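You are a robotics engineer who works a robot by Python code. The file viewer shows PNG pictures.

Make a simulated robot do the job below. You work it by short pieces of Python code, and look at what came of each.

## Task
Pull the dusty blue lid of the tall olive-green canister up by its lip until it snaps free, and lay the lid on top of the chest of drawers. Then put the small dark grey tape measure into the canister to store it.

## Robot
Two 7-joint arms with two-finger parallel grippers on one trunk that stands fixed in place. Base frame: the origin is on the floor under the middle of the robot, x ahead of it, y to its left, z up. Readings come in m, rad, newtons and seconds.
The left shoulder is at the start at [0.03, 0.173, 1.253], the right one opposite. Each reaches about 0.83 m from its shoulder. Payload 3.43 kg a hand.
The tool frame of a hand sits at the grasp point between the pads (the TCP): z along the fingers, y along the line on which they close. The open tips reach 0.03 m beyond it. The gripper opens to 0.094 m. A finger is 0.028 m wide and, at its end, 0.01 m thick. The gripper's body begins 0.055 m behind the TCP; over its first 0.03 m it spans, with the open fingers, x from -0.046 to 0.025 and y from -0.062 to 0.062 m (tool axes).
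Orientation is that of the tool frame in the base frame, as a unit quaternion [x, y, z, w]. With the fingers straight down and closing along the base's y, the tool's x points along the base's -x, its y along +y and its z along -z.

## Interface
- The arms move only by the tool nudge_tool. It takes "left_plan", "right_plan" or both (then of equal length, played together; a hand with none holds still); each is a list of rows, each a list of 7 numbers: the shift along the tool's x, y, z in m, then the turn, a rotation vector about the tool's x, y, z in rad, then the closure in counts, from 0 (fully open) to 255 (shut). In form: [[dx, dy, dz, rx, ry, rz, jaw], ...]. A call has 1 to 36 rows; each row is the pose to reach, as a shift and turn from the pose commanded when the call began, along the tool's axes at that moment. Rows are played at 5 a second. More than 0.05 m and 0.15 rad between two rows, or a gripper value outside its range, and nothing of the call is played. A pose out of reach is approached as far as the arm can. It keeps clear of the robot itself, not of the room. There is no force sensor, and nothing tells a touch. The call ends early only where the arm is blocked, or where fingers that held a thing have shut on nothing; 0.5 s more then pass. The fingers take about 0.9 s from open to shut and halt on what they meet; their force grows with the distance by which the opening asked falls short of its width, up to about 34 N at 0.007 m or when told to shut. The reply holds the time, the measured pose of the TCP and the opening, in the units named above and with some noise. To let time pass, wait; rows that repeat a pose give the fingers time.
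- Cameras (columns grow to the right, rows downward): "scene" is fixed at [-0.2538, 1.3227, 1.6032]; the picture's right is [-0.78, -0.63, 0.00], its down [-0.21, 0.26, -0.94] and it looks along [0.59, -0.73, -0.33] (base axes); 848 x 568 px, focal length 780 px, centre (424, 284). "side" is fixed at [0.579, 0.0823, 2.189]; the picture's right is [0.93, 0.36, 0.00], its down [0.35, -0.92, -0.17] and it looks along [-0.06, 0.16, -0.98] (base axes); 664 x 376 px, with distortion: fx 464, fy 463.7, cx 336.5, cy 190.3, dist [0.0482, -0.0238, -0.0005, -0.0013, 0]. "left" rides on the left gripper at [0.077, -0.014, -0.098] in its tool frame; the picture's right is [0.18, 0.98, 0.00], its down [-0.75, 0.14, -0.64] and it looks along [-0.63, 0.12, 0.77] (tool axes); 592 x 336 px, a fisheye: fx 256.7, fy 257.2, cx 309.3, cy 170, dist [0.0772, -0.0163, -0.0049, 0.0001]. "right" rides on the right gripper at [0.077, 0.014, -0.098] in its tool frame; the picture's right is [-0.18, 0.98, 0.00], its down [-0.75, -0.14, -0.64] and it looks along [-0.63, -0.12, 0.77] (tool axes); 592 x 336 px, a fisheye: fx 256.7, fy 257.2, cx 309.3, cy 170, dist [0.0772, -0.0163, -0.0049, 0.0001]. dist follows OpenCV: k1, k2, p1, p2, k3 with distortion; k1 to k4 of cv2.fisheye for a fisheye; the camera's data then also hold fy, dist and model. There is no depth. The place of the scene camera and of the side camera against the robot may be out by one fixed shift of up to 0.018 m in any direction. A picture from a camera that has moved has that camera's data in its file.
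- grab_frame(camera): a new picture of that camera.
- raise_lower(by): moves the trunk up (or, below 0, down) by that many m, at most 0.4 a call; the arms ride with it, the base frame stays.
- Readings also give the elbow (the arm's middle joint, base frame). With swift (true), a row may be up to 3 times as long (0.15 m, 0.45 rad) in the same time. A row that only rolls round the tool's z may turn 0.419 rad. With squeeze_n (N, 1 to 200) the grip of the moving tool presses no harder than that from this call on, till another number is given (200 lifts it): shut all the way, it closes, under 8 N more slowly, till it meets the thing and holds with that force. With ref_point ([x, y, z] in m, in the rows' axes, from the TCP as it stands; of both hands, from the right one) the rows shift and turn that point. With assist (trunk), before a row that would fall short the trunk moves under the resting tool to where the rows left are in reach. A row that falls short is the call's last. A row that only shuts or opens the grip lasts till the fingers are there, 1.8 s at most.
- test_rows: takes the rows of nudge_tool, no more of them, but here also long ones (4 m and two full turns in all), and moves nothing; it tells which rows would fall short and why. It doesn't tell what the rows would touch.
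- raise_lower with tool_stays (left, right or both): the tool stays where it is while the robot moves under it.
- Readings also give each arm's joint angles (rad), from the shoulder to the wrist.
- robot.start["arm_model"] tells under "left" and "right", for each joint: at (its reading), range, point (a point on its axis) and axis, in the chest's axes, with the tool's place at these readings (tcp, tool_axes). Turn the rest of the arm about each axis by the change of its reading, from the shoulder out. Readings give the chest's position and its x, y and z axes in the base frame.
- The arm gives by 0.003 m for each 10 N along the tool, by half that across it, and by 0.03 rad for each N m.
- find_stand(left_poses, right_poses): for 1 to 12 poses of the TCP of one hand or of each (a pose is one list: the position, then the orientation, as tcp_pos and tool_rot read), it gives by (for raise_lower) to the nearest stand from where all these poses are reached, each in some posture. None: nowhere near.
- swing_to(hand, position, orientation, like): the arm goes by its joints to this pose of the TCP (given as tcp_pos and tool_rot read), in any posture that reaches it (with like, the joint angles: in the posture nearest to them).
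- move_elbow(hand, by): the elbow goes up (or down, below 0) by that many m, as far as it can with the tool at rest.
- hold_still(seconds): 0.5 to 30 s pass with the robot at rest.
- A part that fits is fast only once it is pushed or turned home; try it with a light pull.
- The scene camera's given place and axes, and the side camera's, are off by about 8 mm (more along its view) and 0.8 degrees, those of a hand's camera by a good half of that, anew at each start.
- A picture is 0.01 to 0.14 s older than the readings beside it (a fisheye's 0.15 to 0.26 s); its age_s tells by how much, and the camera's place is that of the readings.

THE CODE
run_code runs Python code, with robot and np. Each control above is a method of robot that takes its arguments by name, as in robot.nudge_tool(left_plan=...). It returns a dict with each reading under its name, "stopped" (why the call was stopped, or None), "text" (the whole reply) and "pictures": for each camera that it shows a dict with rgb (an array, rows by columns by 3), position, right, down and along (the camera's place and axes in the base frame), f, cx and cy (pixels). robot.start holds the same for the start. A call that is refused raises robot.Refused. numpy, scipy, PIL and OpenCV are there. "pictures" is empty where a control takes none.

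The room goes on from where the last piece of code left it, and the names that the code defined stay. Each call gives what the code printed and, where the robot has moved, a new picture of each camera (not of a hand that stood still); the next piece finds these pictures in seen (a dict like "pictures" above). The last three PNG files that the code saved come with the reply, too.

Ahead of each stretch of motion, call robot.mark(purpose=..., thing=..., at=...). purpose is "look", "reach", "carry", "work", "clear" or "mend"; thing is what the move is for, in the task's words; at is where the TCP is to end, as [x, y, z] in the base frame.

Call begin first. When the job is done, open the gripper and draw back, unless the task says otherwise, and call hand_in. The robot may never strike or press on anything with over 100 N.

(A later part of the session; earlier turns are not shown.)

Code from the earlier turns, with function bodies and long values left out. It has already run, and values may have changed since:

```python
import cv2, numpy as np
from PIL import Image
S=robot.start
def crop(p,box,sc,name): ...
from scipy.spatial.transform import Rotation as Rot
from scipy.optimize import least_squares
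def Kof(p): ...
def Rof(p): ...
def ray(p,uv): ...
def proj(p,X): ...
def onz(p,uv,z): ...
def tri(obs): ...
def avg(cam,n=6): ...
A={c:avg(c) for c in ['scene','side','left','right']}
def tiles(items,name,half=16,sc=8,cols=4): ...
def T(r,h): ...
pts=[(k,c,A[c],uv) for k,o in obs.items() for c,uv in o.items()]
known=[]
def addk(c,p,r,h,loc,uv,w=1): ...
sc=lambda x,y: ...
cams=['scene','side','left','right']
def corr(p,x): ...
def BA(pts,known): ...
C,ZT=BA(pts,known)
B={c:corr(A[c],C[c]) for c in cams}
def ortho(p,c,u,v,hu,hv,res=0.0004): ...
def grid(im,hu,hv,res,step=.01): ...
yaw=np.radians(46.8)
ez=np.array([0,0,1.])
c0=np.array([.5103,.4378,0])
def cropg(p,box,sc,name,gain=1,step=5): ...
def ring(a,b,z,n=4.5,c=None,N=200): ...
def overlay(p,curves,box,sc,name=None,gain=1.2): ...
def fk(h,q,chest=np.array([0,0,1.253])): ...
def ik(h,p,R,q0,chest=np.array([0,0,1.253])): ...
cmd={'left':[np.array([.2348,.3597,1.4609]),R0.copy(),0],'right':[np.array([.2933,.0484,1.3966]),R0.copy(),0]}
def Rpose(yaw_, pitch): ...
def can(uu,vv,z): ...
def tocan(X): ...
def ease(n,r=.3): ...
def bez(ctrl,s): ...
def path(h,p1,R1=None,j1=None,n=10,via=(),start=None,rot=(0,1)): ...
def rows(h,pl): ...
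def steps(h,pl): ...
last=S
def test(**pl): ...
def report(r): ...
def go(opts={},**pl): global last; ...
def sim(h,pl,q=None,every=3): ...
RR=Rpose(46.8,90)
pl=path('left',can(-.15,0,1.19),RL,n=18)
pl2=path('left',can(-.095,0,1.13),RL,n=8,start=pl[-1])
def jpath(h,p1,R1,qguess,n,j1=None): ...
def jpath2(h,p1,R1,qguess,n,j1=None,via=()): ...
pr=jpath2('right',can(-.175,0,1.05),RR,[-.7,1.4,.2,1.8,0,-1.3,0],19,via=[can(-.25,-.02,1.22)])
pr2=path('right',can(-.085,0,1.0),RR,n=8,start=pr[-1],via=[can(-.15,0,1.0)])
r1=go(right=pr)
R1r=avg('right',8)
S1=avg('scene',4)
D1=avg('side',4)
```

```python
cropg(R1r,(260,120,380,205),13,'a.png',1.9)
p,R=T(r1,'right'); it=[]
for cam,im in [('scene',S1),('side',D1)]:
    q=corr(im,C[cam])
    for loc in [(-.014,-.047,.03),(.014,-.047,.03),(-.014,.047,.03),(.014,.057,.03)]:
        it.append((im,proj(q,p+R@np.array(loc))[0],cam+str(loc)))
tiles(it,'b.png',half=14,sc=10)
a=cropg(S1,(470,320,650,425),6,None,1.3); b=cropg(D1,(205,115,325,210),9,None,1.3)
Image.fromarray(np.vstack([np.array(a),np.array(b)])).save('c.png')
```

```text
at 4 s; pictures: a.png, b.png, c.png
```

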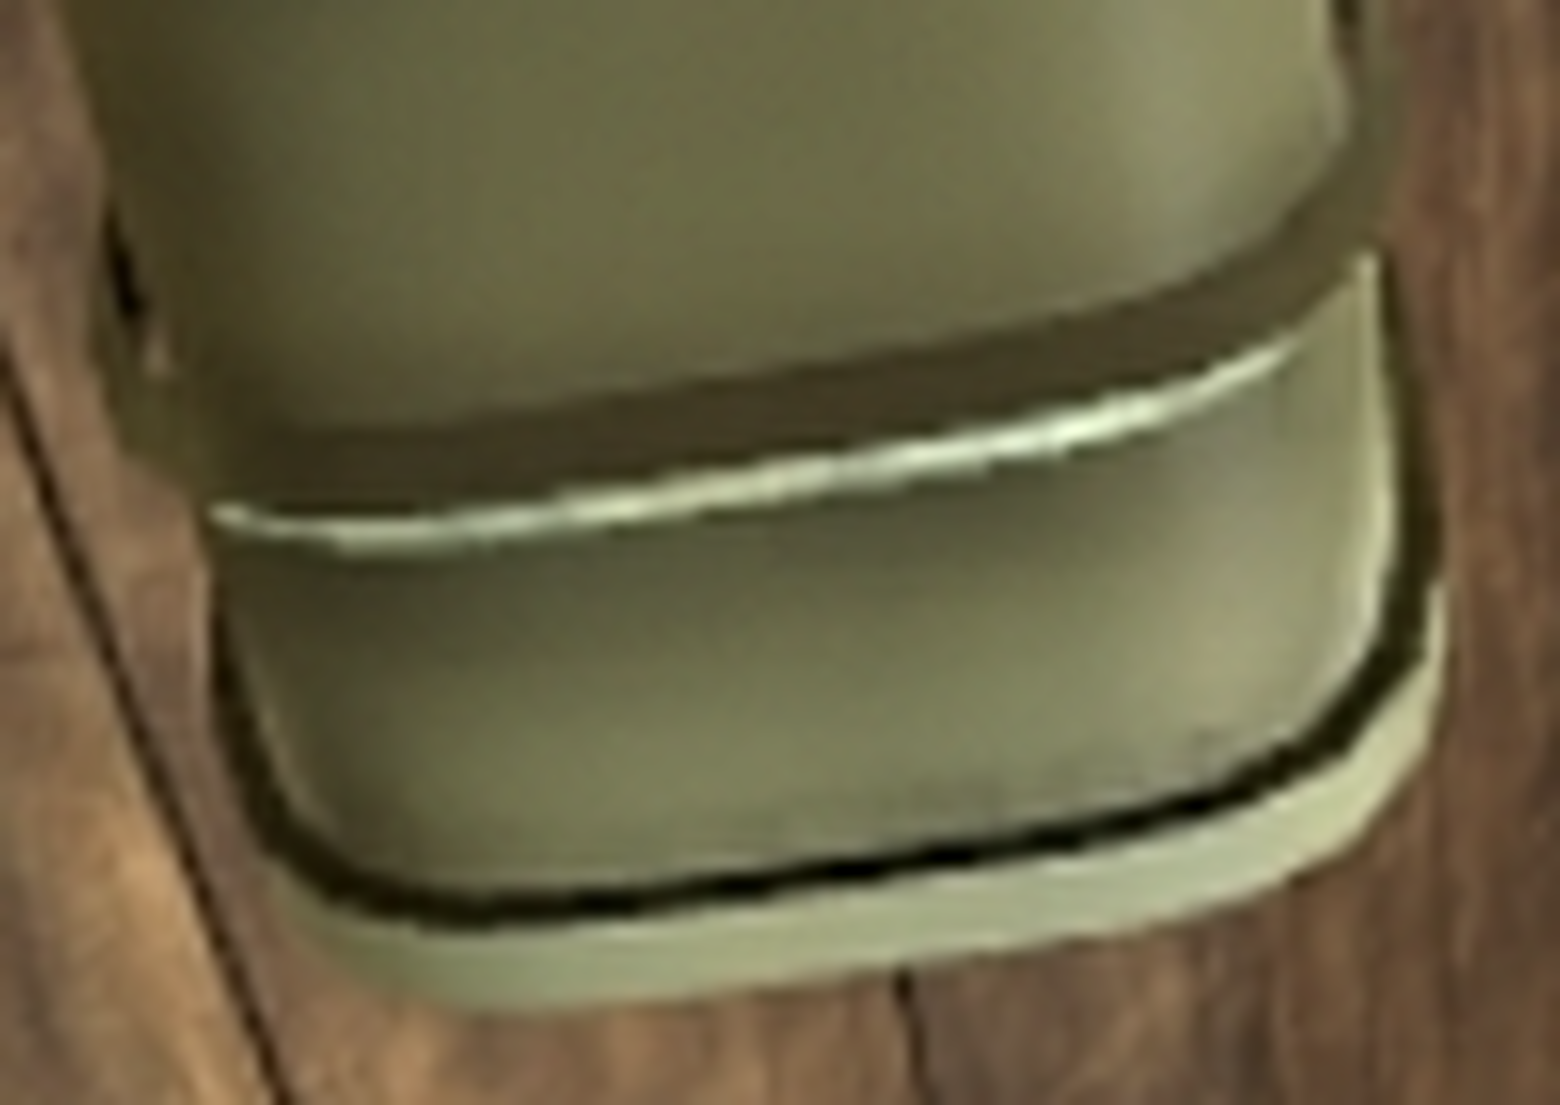

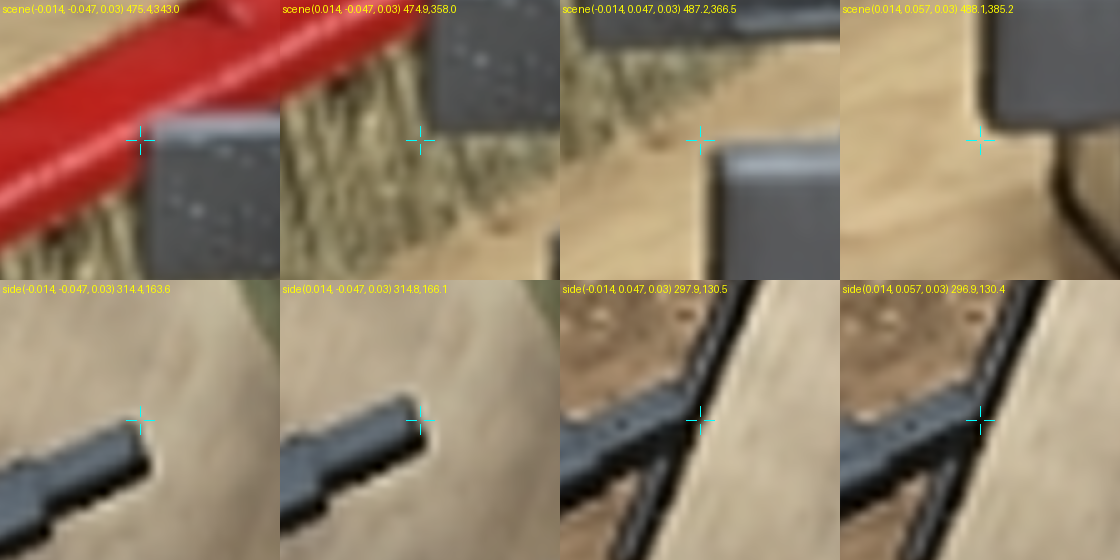

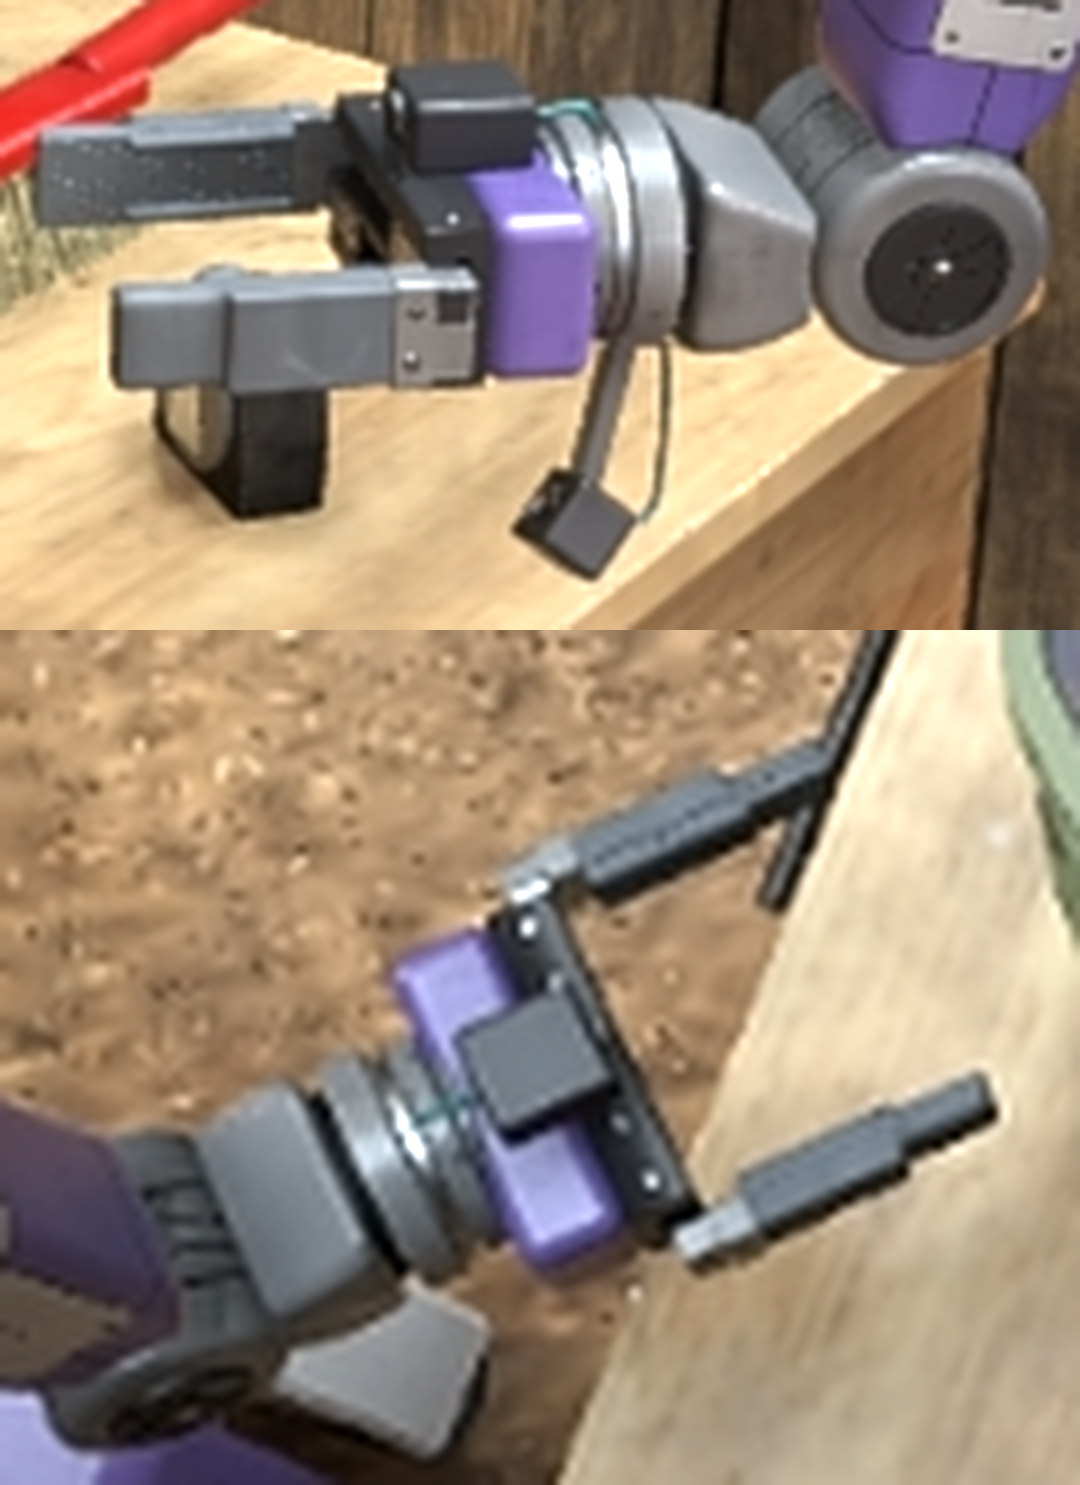

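```python
from scipy.ndimage import map_coordinates
from scipy.spatial import cKDTree
for cam,im,loc,uv in [('scene',S1,(-.014,-.047,.03),(475.8,342.8)),('scene',S1,(.014,-.047,.03),(475.3,357.6)),('scene',S1,(-.014,.047,.03),(488,367)),('scene',S1,(.014,.057,.03),(488.2,384.4)),
  ('side',D1,(-.014,-.047,.03),(313.8,163.6)),('side',D1,(-.014,.057,.03),(296.2,126.2))]:
    addk(cam,im,r1,'right',loc,uv,1.3)
def edges(p,X,half=2.0):
    q=proj(p,X); t=np.gradient(q,axis=0); t/=np.linalg.norm(t,axis=1)[:,None]; nn=np.c_[t[:,1],-t[:,0]]
    s=np.arange(-half,half+.01,.1); im=p['rgb'].astype(float); out=[]
    for a,b in zip(q,nn):
        L=a+s[:,None]*b
        val=np.stack([map_coordinates(im[...,k],[L[:,1],L[:,0]],order=3,prefilter=False) for k in range(3)],1)
        g=np.linalg.norm(np.gradient(val,axis=0),axis=1); i=g.argmax()
        if 0<i<len(s)-1 and g[i]>1.0: out.append(L[i])
    return np.array(out)
E=[(c,A[c],'top',edges(B[c],ring(.1035,.0515,1.151,4.3,N=70))) for c in cams]
cv=lambda L:np.array(L,float)/13-.5+[260,120]
E.append(('right',R1r,'top',cv([(290,915),(340,968),(430,1008),(520,1017),(700,1000),(900,970),(1100,932),(1250,892),(1350,842),(1420,755)])))
E.append(('right',R1r,'low',cv([(210,640),(218,740),(255,840),(320,900),(400,925),(500,932),(700,908),(900,878),(1100,842),(1250,805),(1345,755),(1420,665),(1440,570),(1428,440)])))
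E.append(('right',R1r,'neck',cv([(235,640),(265,760),(310,840),(380,878),(500,892),(700,872),(900,842),(1100,808),(1240,768),(1320,712),(1380,620),(1396,520)])))
cs=lambda L:np.array(L,float)/9-.5+[320,285]
E.append(('scene',A['scene'],'low',cs([(150,375),(300,387),(500,380),(700,371),(900,360),(1100,345),(1200,333)])))
def sdist(curve,P_):
    d,i=cKDTree(curve[:-1]).query(P_); t=np.gradient(curve,axis=0)[i]; t/=np.linalg.norm(t,axis=1)[:,None]
    e=P_-curve[i]; return e[:,0]*t[:,1]-e[:,1]*t[:,0]
def ring2(cx,cy,yw,a,b,z,n,N=400):
    t=np.linspace(0,2*np.pi,N); r=(np.abs(np.cos(t))**n+np.abs(np.sin(t))**n)**(-1/n); x=a*r*np.cos(t); y=b*r*np.sin(t)
    return np.c_[cx+x*np.cos(yw)-y*np.sin(yw),cy+x*np.sin(yw)+y*np.cos(yw),np.full(N,z)]
def BA2(pts,known,E):
    names=sorted({k for k,*_ in pts})
    def f(x,verbose=False):
        C={c:x[6*i:6*i+6] for i,c in enumerate(cams)}; sh=x[24:27]; z=x[27]; g=x[28:40]; XY=x[40:].reshape(-1,2); r=[]
        for c in cams:
            if c in('scene','side'): r+=list((C[c][:3]-Rof(A[c]).T@sh)/[.005,.005,.008])+list(C[c][3:]/.009)
            else: r+=list(C[c][:3]/[.003,.003,.004])+list(C[c][3:]/.005)
        r+=list(sh/.009)
        for k,c,p,uv in pts: r+=list((proj(corr(p,C[c]),[*XY[names.index(k)],z])[0]-uv)/.5)
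        for c,p,X,uv,w in known: r+=list((proj(corr(p,C[c]),X)[0]-uv)*w/.8)
        rg={'top':ring2(*g[:3],g[4],g[5],g[6],g[3]),'low':ring2(*g[:3],g[7],g[8],g[9],g[3]),'neck':ring2(*g[:3],g[10],g[11],g[9],g[3])}
        for c,p,k,P_ in E:
            d=sdist(proj(corr(p,C[c]),rg[k]),P_); r+=list(d/(.8 if len(P_)>20 else .5))
            if verbose: print(c,k,len(P_),round(d.mean(),2),round(d.std(),2))
        return np.array(r)
    x0=np.r_[np.concatenate([C[c] for c in cams]),0,0,0,.881,c0[0],c0[1],yaw,4.3,.1035,.0515,1.151,.102,.051,1.143,.099,.049,np.concatenate([[onz(p,uv,.88)[0,:2] for k,c,p,uv in pts if k==n][0] for n in names])]
    s=least_squares(f,x0,x_scale=.01,loss='soft_l1',f_scale=2); x=s.x; f(x,True)
    sd=np.sqrt(np.diag(np.linalg.inv(s.jac.T@s.jac)))
    print('cost',s.cost,'z',x[27],sd[27]); print(x[28:40]); print(sd[28:40])
    return {c:x[6*i:6*i+6] for i,c in enumerate(cams)},x[27],x[28:40]
C,ZT,G=BA2(pts,known,E); print(C, np.degrees(G[2]))
```

```text
scene top 67 0.15 0.48
side top 59 -0.06 0.51
left top 67 -0.06 0.27
right top 67 -0.14 0.25
right top 10 -0.22 0.35
right low 14 -0.02 0.28
right neck 12 0.0 0.24
scene low 7 0.01 0.19
cost 66.1511540072002 z 0.8772898435065798 0.0009318230532008923
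[0.5135 0.4383 0.8111 4.4185 0.1036 0.0515 1.1498 0.1031 0.0514 1.1413
 0.0994 0.0487]
[0.0005 0.0005 0.0038 0.0876 0.0002 0.0002 0.0005 0.0006 0.0004 0.0006
 0.0006 0.0004]
{'scene': array([ 0.0075,  0.0076,  0.012 ,  0.0058,  0.0025, -0.0036]), 'side': array([-0.0021,  0.0042,  0.0007, -0.0103,  0.01  ,  0.0029]), 'left': array([ 0.0006,  0.0023, -0.0041, -0.0063,  0.0028,  0.0025]), 'right': array([ 0.0053,  0.002 ,  0.0039, -0.0023, -0.0099, -0.0009])} 46.472663937801265
at 4 s; pictures: none, as the robot has not moved
```

```python
c0=np.array([G[0],G[1],0]); yaw=G[2]; u=np.array([np.cos(yaw),np.sin(yaw),0]); v=np.array([-u[1],u[0],0]); YW=np.degrees(yaw)
B={c:corr(A[c],C[c]) for c in cams}; q=corr(R1r,C['right'])
print(tocan(q['position']))
im=grid(ortho(q,can(-.08,0,1.05),-v,ez,.07,.11,.0002),.07,.11,.0002)
im2=grid(ortho(q,can(-.095,0,1.05),-v,ez,.07,.11,.0002),.07,.11,.0002)
Image.fromarray(np.clip(np.hstack([im,im2])*1.6,0,255).astype(np.uint8)).save('a.png')
rs=[ring(.0935,.0455,1.0,4.42,N=400),ring(.095,.0463,1.04,4.42,N=400),ring(.0965,.047,1.08,4.42,N=400)]
overlay(q,rs,(220,0,385,170),7,'b.png',1.7)
overlay(B['scene'],rs,(320,290,470,480),6,'c.png')
```

```text
[-0.2726  0.0184  0.9778]
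at 4 s; pictures: a.png, b.png, c.png
```

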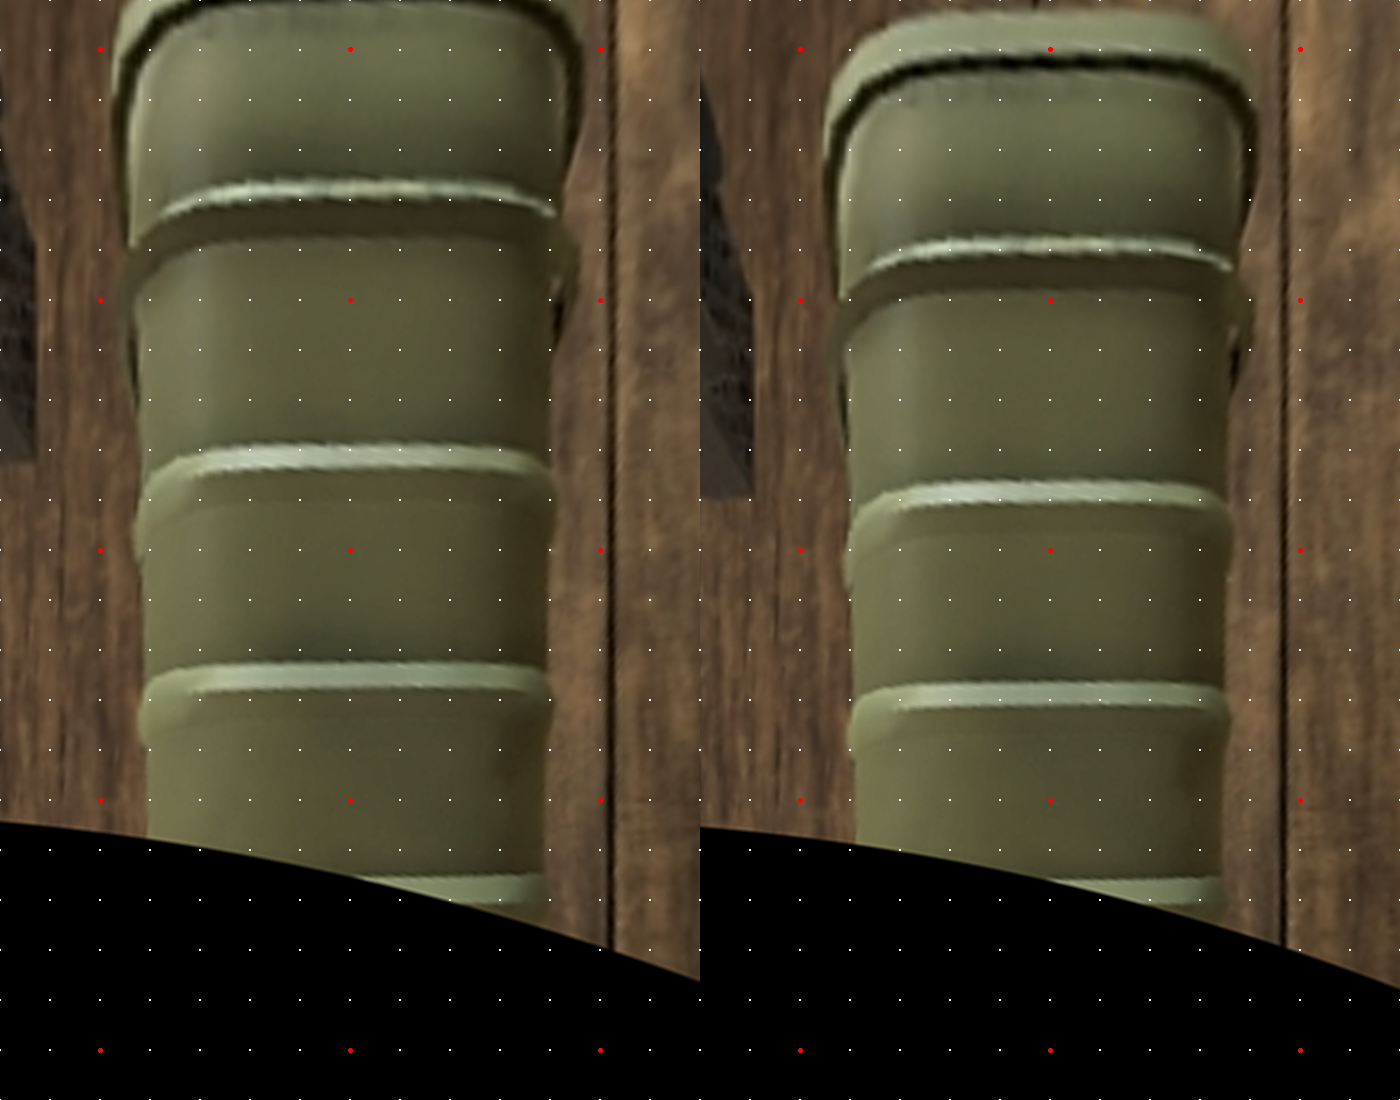

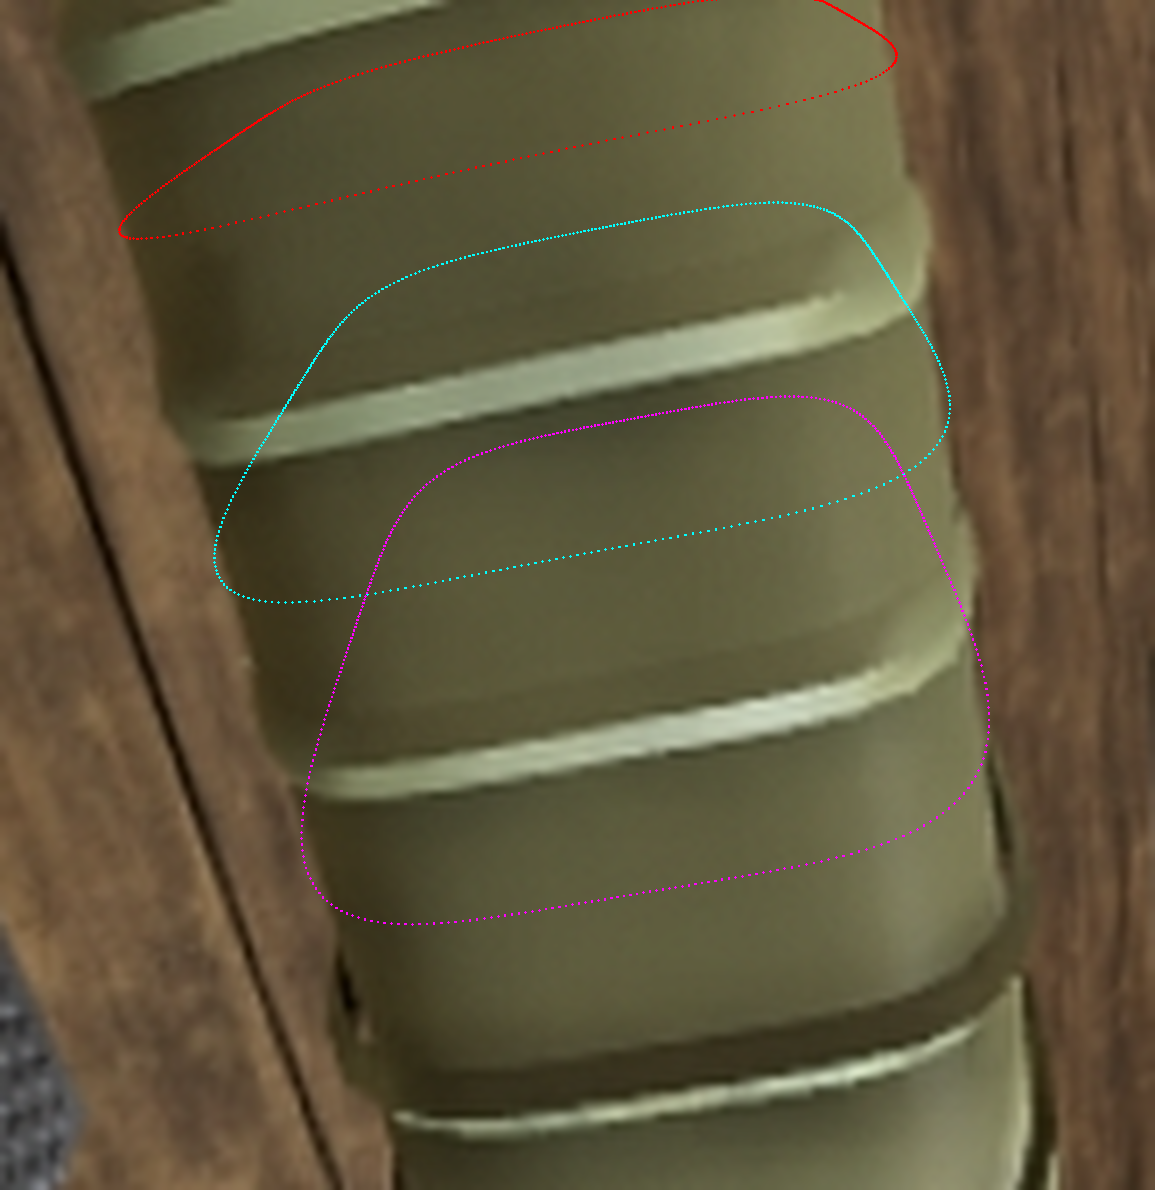

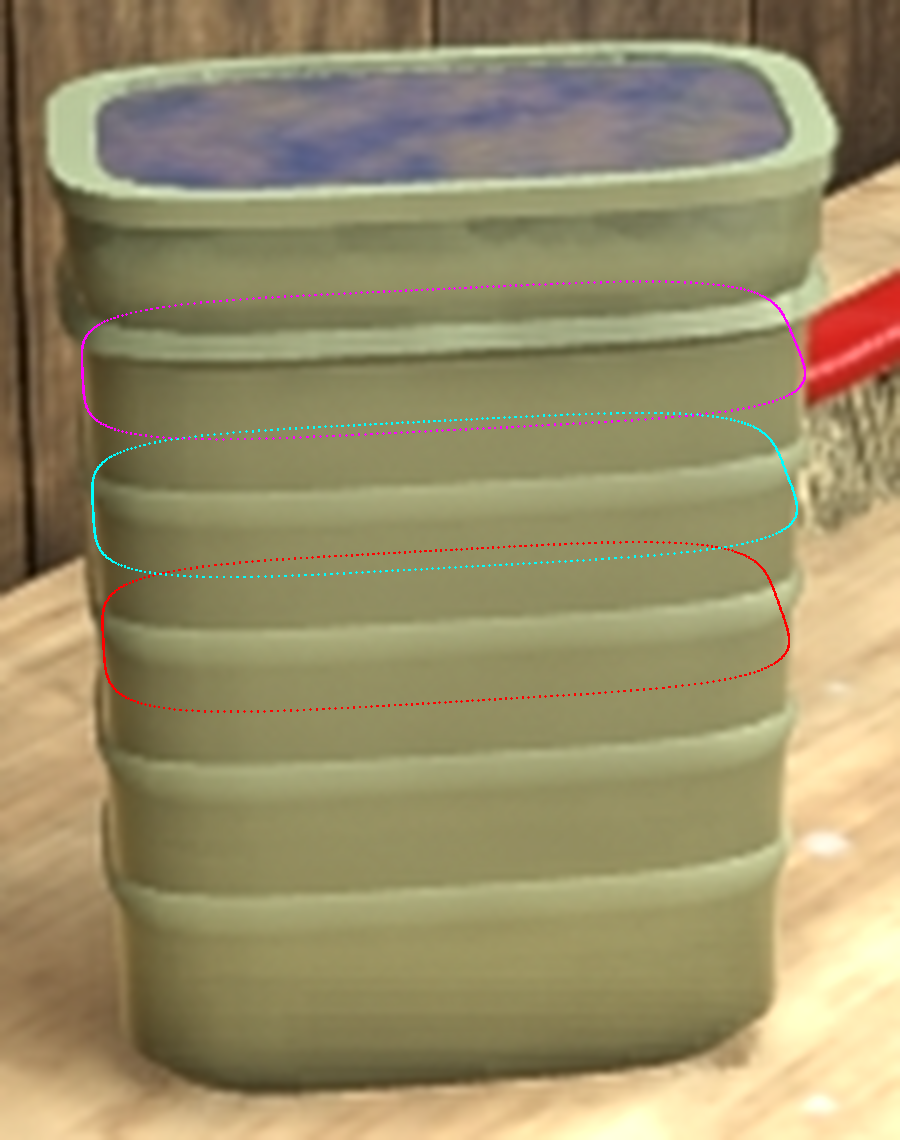

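```python
def meas(h,n=5):
    rs_=[robot.grab_frame(camera='side') for _ in range(n)]
    if h+'_tcp_pos' not in rs_[0]: return T(last,h)
    return np.mean([r[h+'_tcp_pos'] for r in rs_],0),Rot.from_quat([r[h+'_tool_rot'] for r in rs_]).mean().as_matrix()
def sync(h):
    p,R=meas(h); print(h,'sync mm',np.round((p-cmd[h][0])*1000,1)); cmd[h][0]=p; cmd[h][1]=R
sync('right'); sync('left')
RR=Rpose(YW,90); RL=Rpose(YW,0)
pr=path('right',can(-.086,0.0004,.998),RR,n=15,via=[can(-.16,0,1.0),can(-.14,0,.998)])
pl=path('left',can(-.114,0,1.170),RL,n=15,via=[can(-.16,0.02,1.26)])
test(right=pr,left=pl)
robot.mark(purpose='reach',thing='lip of the dusty blue lid, with the other hand at the canister',at=list(map(float,pl[-1][0])))
r2=go(right=pr,left=pl)
R2r=avg('right',5); L2=avg('left',6); S2=avg('scene',4)
def fingers(r,h,w=None):
    p,R=T(r,h); w=r[h+'_gripper_width']/2 if w is None else w; out=[]
    for s in (-1,1):
        c=np.array([[.014,s*w,-.03],[.014,s*w,.03],[-.014,s*w,.03],[-.014,s*w,-.03]])
        out+=[p+np.linspace(a,b,20)@R.T for a,b in zip(c,c[1:])]
    return np.vstack(out)
overlay(corr(R2r,C['right']),[ring(.0935,.0452,.984,4.42),fingers(r2,'right')],(180,40,430,220),5,'a.png',1.7)
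overlay(corr(L2,C['left']),[ring(G[4],G[5],G[6],4.42),fingers(r2,'left')],(190,60,430,250),5,'b.png',1.3)
overlay(corr(S2,C['scene']),[ring(G[4],G[5],G[6],4.42),fingers(r2,'left'),fingers(r2,'right')],(380,240,540,430),6,'c.png',1.2)
```

```text
right sync mm [ 1.6 -0.6  0.1]
left sync mm [-0.2 -0.4  0.1]
right steps [0.01  0.001]
left steps [0.03  0.069]
every row is in reach
t 7.7 stopped None chest [-0.0, 0.0007, 1.2516]
left [0.4366 0.356  1.1703] can [-0.1126 -0.0009  1.1703] err mm [1.6 0.3 0.3] rot [ 0.001  0.003 -0.001] w 0.0937 q [0.84, 0.443, 0.698, 1.702, -0.698, 1.126, 0.935] elb [0.155, 0.3688, 1.4774]
right [0.4524 0.3778 0.9967] can [-0.0859  0.0026  0.9967] err mm [-1.6  1.6 -1.3] rot [-0.     0.001  0.001] w 0.0941 q [-1.019, 1.782, -0.295, 1.194, 0.236, -1.089, 0.009] elb [0.2036, 0.0986, 1.248]
at 8 s; pictures: scene, right, left, side, a.png, b.png, c.png
```

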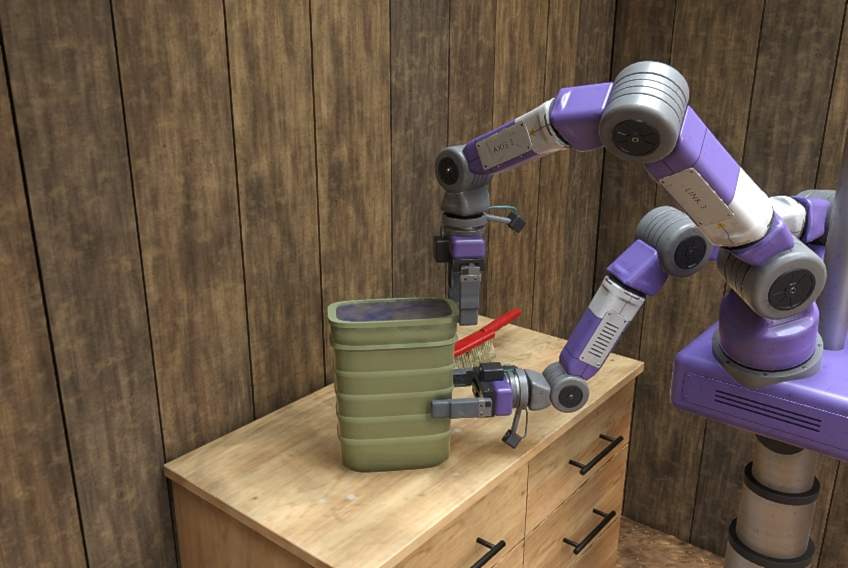

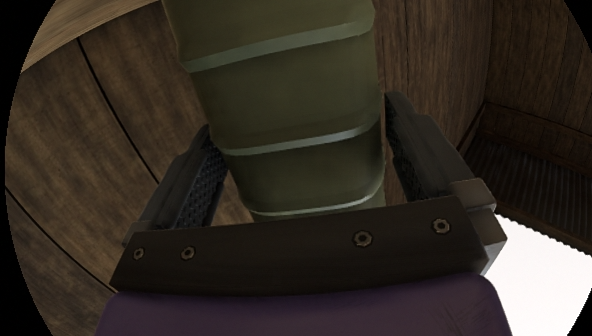

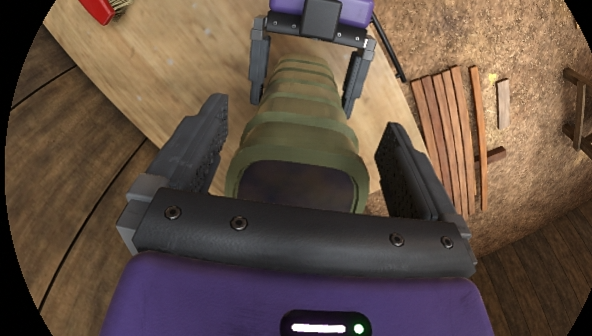

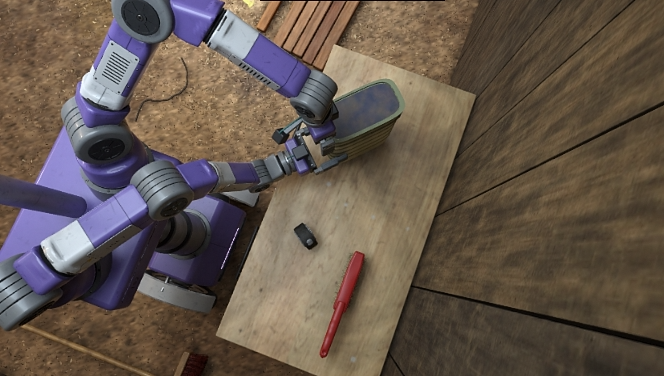

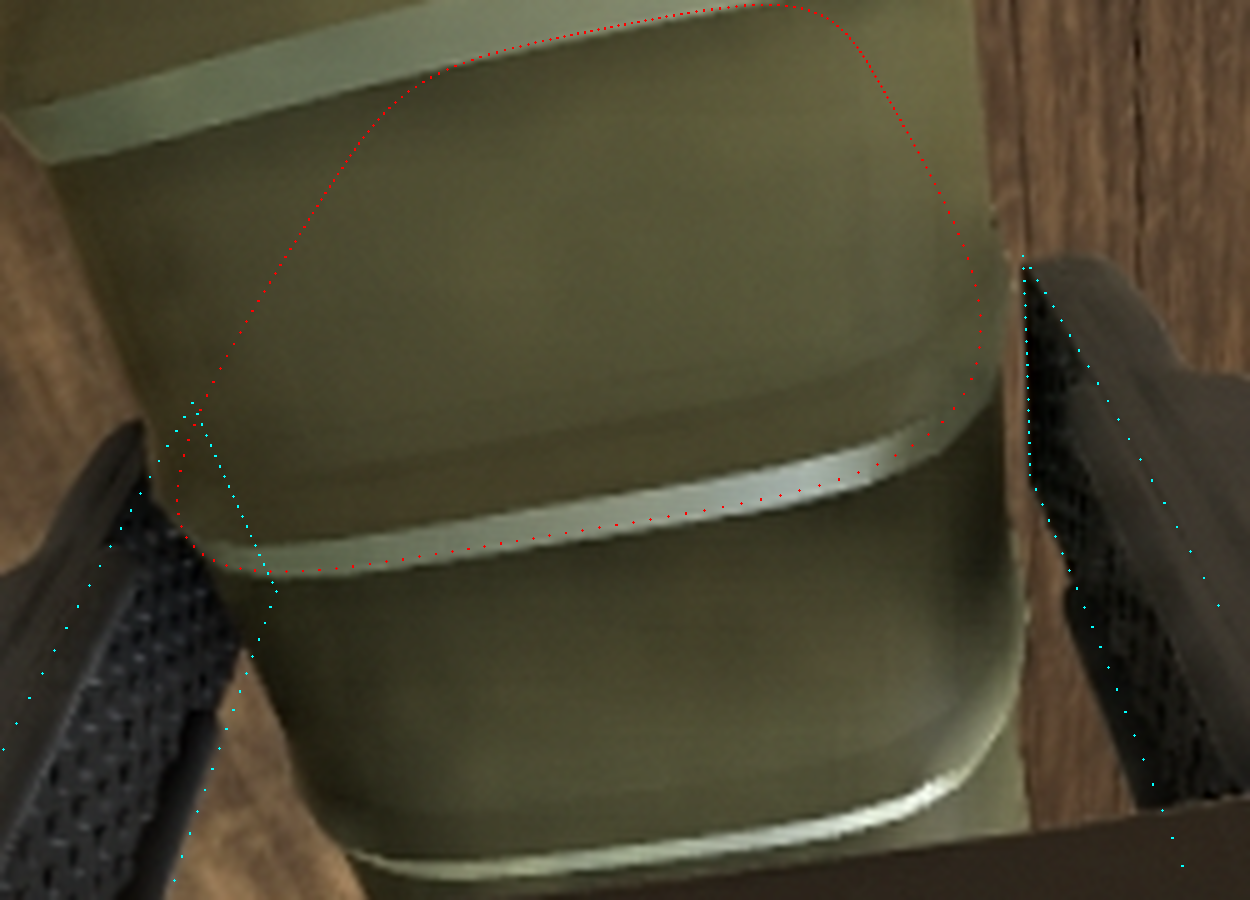

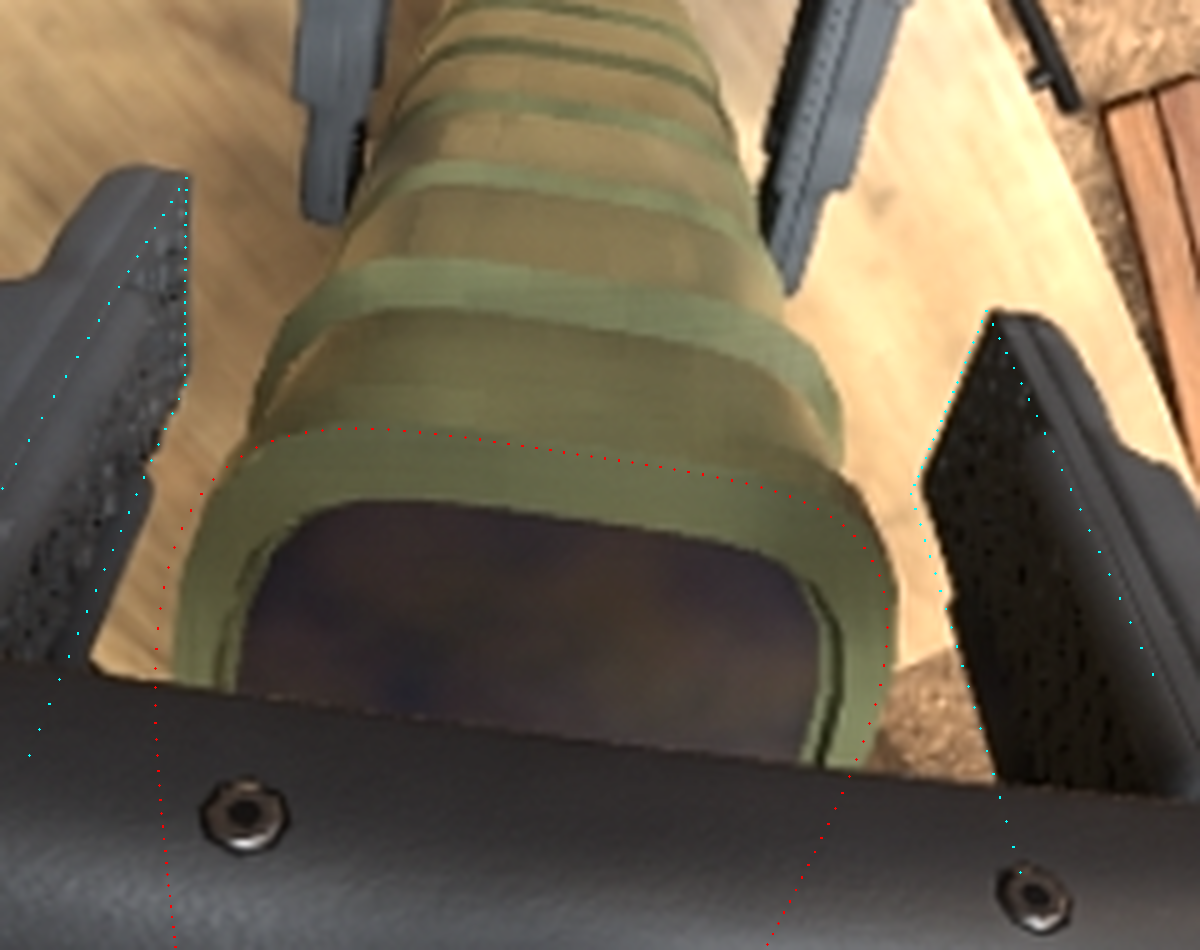

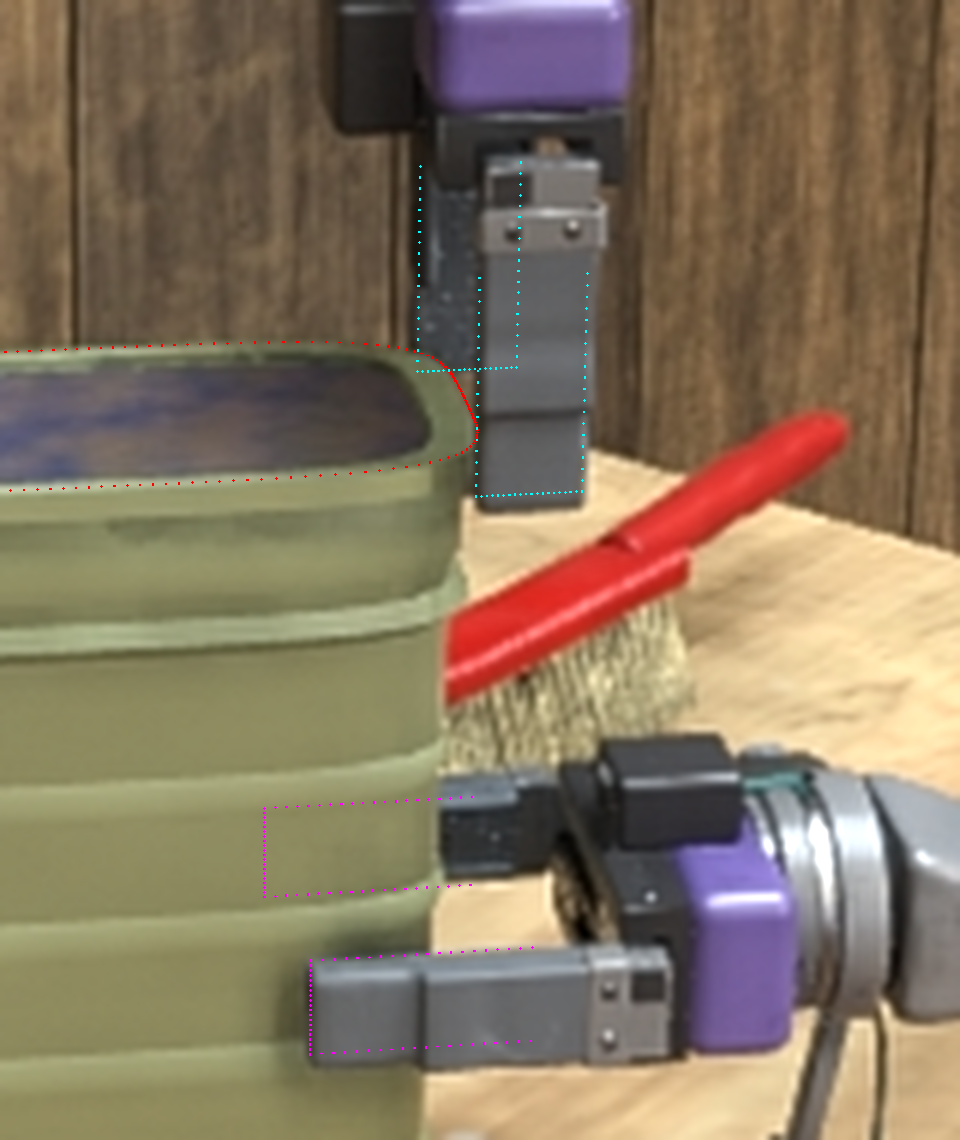

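```python
def rel(h,target):  # command so that the measured pose ends at target
    return cmd[h][0]+(np.array(target)-np.array(last[h+'_tcp_pos']))
pr=path('right',rel('right',can(-.085,0.0014,.997)),None,j1=70,n=5)
pl=path('left',rel('left',can(-.0960,0.0012,1.167)),None,n=5)
robot.mark(purpose='reach',thing='lip of the dusty blue lid, while the other hand holds the canister',at=list(map(float,pl[-1][0])))
r3=go(right=pr,left=pl)
L3=avg('left',6); S3=avg('scene',4)
overlay(corr(L3,C['left']),[ring(G[4],G[5],G[6],4.42),fingers(r3,'left')],(190,60,430,250),6,'b.png',1.5)
overlay(corr(S3,C['scene']),[ring(G[4],G[5],G[6],4.42),fingers(r3,'left'),fingers(r3,'right')],(320,240,520,480),5,'c.png',1.2)
```

```text
t 9.0 stopped None chest [0.0005, 0.0008, 1.2516]
left [0.4461 0.3692 1.166 ] can [-0.0965  0.0013  1.166 ] err mm [ 1.2  0.  -0.7] rot [-0.002  0.004  0.001] w 0.0937 q [0.833, 0.48, 0.682, 1.642, -0.712, 1.145, 0.908] elb [0.1632, 0.3738, 1.4741]
right [0.4549 0.3756 0.9995] can [-0.0858 -0.0007  0.9995] err mm [-0.6 -0.5  1.2] rot [ 0.    -0.013  0.001] w 0.0858 q [-1.014, 1.791, -0.298, 1.182, 0.232, -1.101, 0.01] elb [0.2027, 0.1025, 1.2423]
at 9 s; pictures: scene, right, left, side, b.png, c.png
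```

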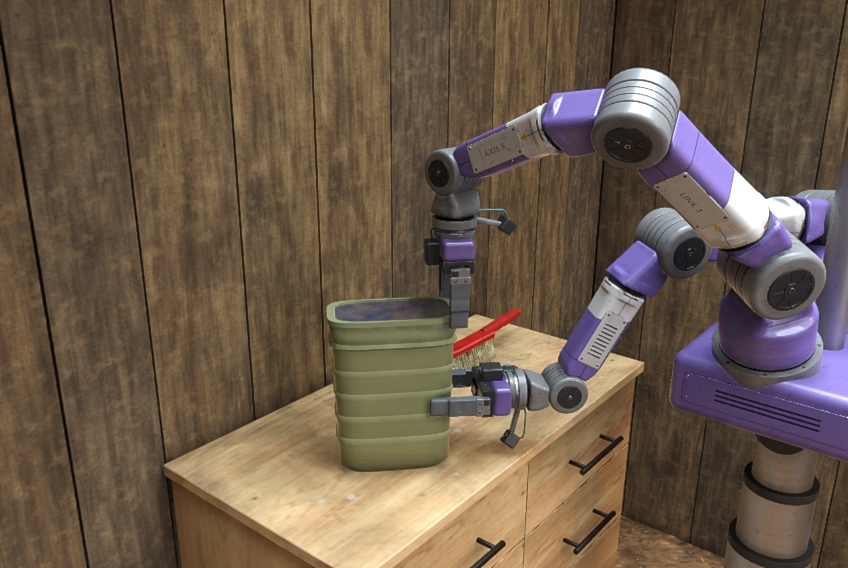

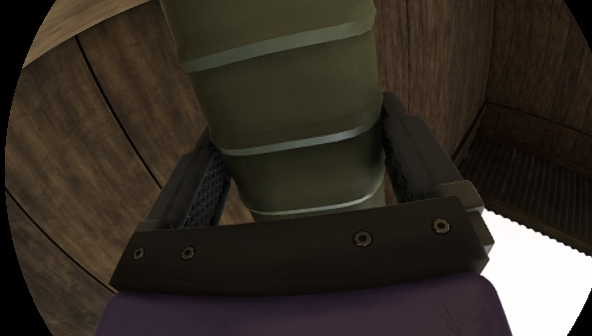

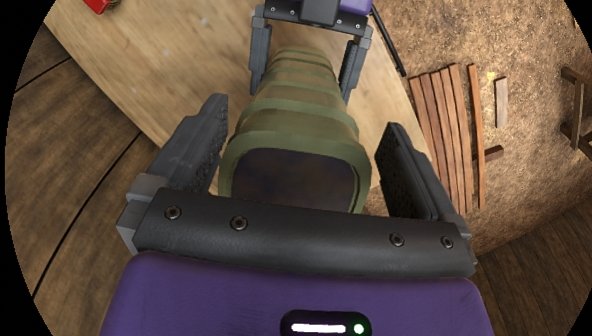

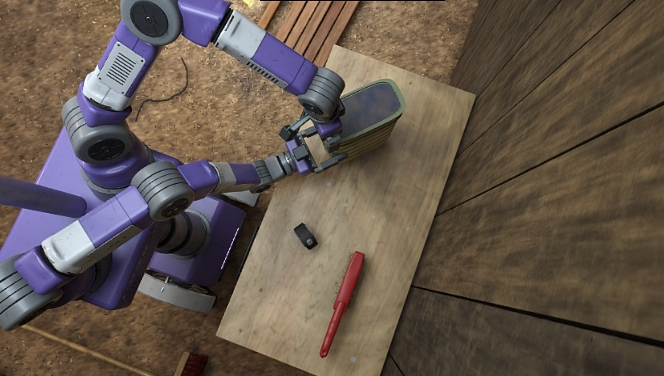

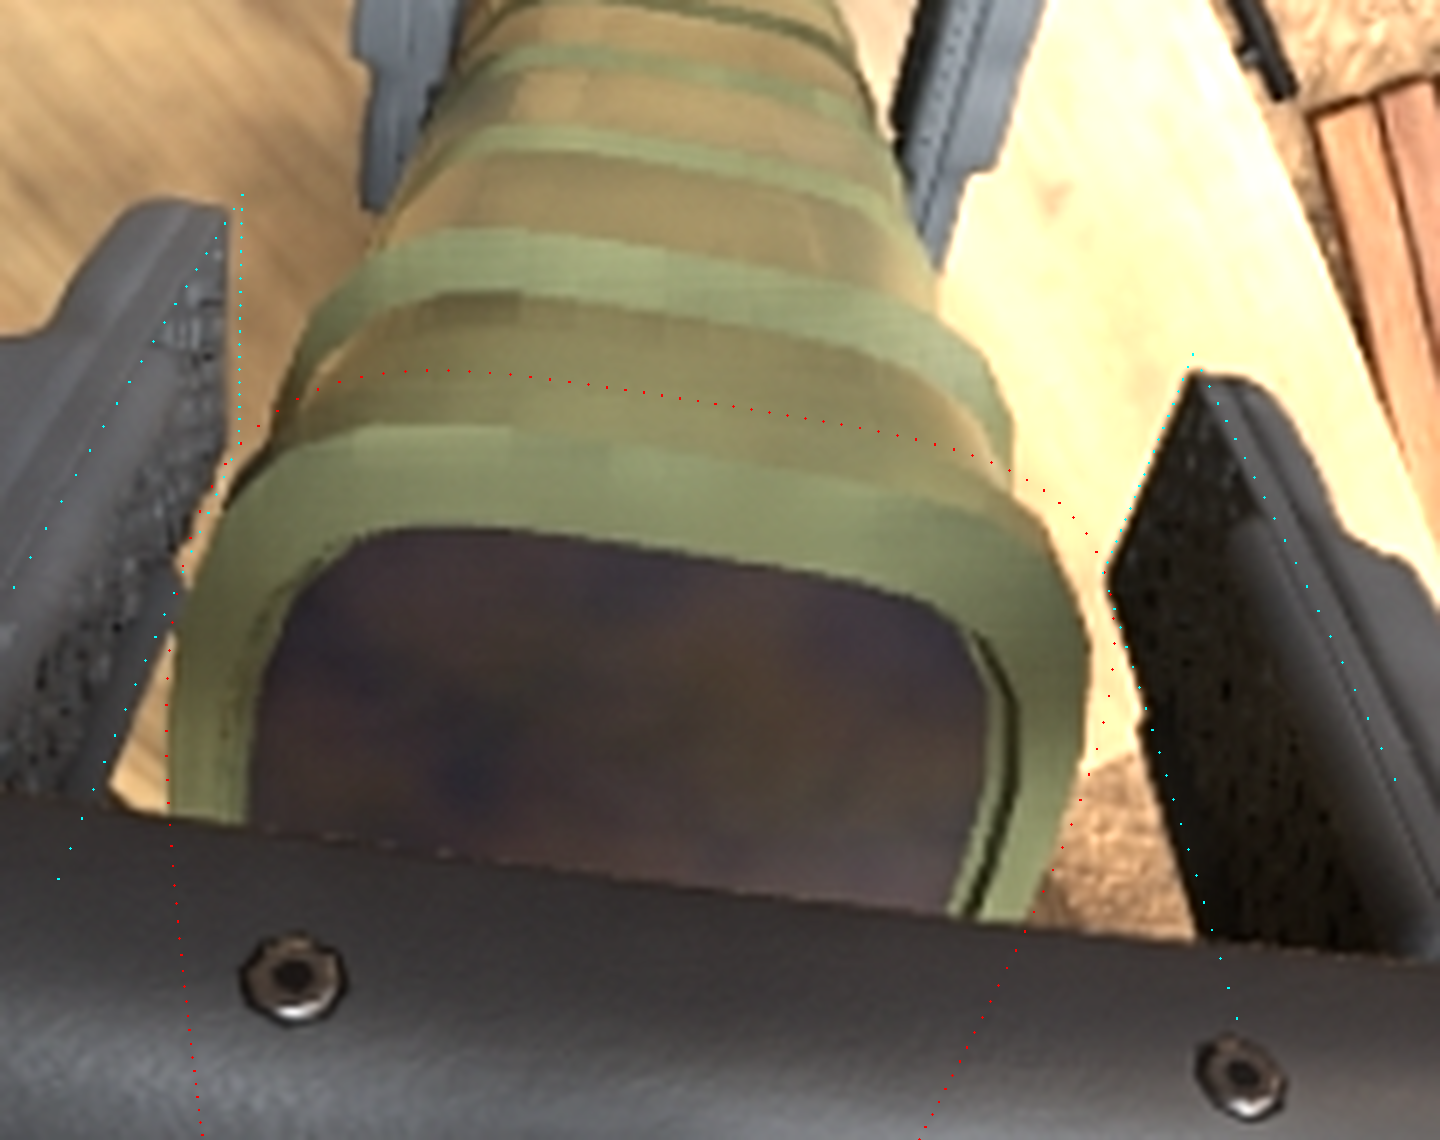

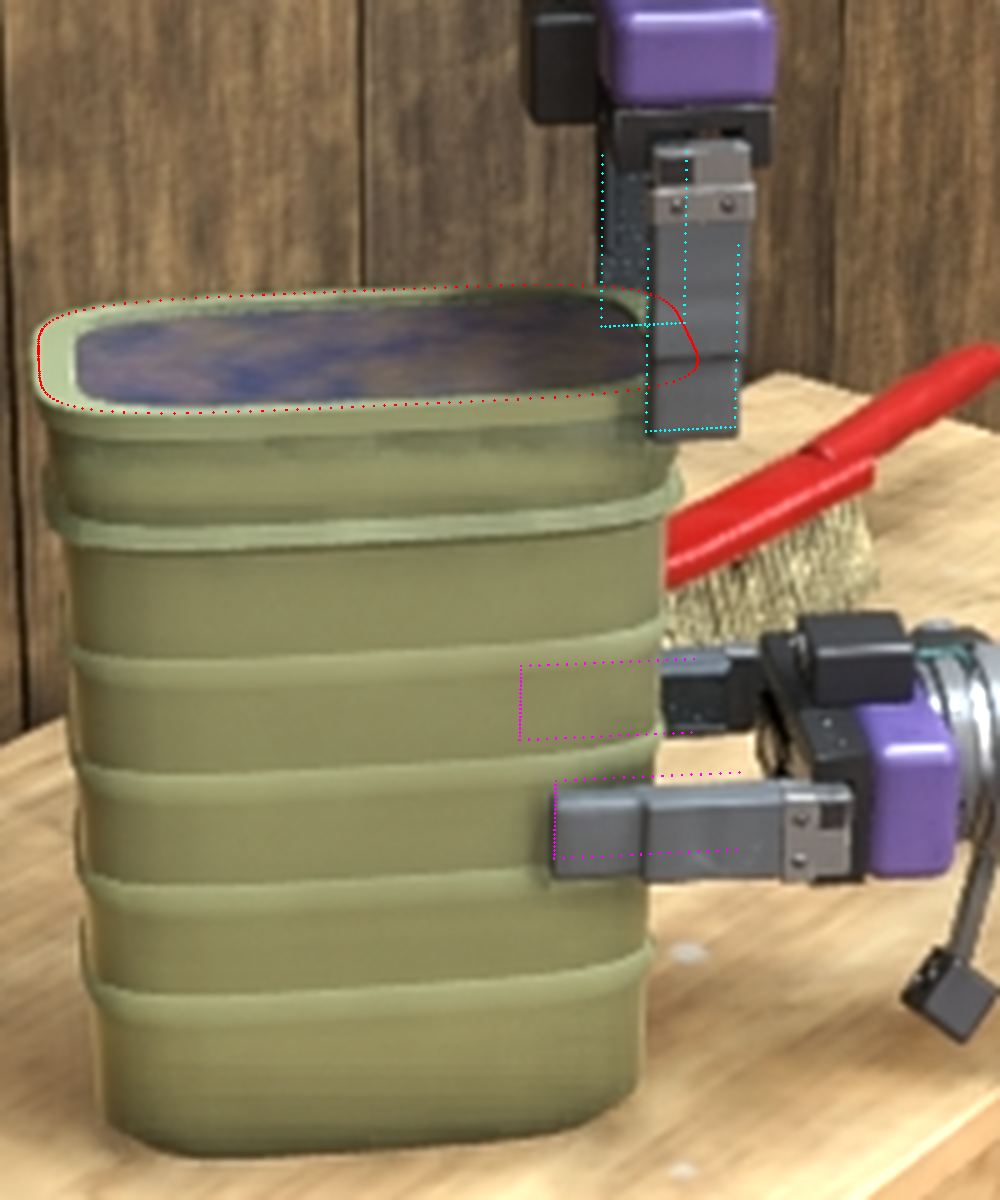

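```python
def toolcam(h,img):
    p,R=T(S,h); s=S['pictures'][h]; q=dict(s); q['rgb']=img['rgb']
    q['position']=R.T@(s['position']-p)
    for k in ('right','down','along'): q[k]=R.T@s[k]
    return corr(q,C[h])
tc=toolcam('left',L3); print(tc['position'])
def fit_tool(tc,P_,x0,z):
    f=lambda x:np.r_[sdist(proj(tc,ring2(x[0],x[1],x[2],G[4],G[5],x[3],4.42,2000)),P_),x[2]/.02,(x[3]-z)/.001]
    s=least_squares(f,[*x0,z],x_scale=.01); print(s.x,np.round(s.fun,1)); return s.x
P_=np.array([(168,790),(170,680),(185,590),(225,520),(290,462),(360,428),(440,424),(520,429),(650,445),(800,468),(900,487),(980,513),(1035,550),(1075,605),(1090,660),(1083,760),(1050,865)])/6-.5+[190,60]
x=fit_tool(tc,P_,[-.1,0,0],.016)
fg=np.vstack([np.linspace([-.014,s*.04685,-.01],[-.014,s*.04685,.03],21) for s in(-1,1)]+[np.linspace([.014,s*.04685,.03],[-.014,s*.04685,.03],15) for s in(-1,1)])
overlay(tc,[ring2(x[0],x[1],x[2],G[4],G[5],x[3],4.42),fg],(190,60,430,250),6,'b.png',1.5)
print([ (lambda r:(r['text'][:200]))(robot.grab_frame(camera='side')) for _ in range(1)])
for _ in range(3):
    p=robot.grab_frame(camera='left')['pictures']['left']; print(p['position'],p['along'])
```

```text
[ 0.0779 -0.0132 -0.1026]
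[-0.1012 -0.0005 -0.0058  0.0167] [ 0.1  0.2  0.5 -0.9 -1.4  0.2  0.1  0.3  0.5  0.5  0.5  0.3 -0.4 -0.6
 -0.3 -0.  -0.  -0.3  0.7]
['taken']
[0.4044 0.3043 1.2645] [ 0.348   0.5381 -0.7676]
[0.4044 0.3043 1.2645] [ 0.348   0.5381 -0.7676]
[0.4044 0.3043 1.2645] [ 0.348   0.5381 -0.7676]
at 9 s; pictures: b.png
```

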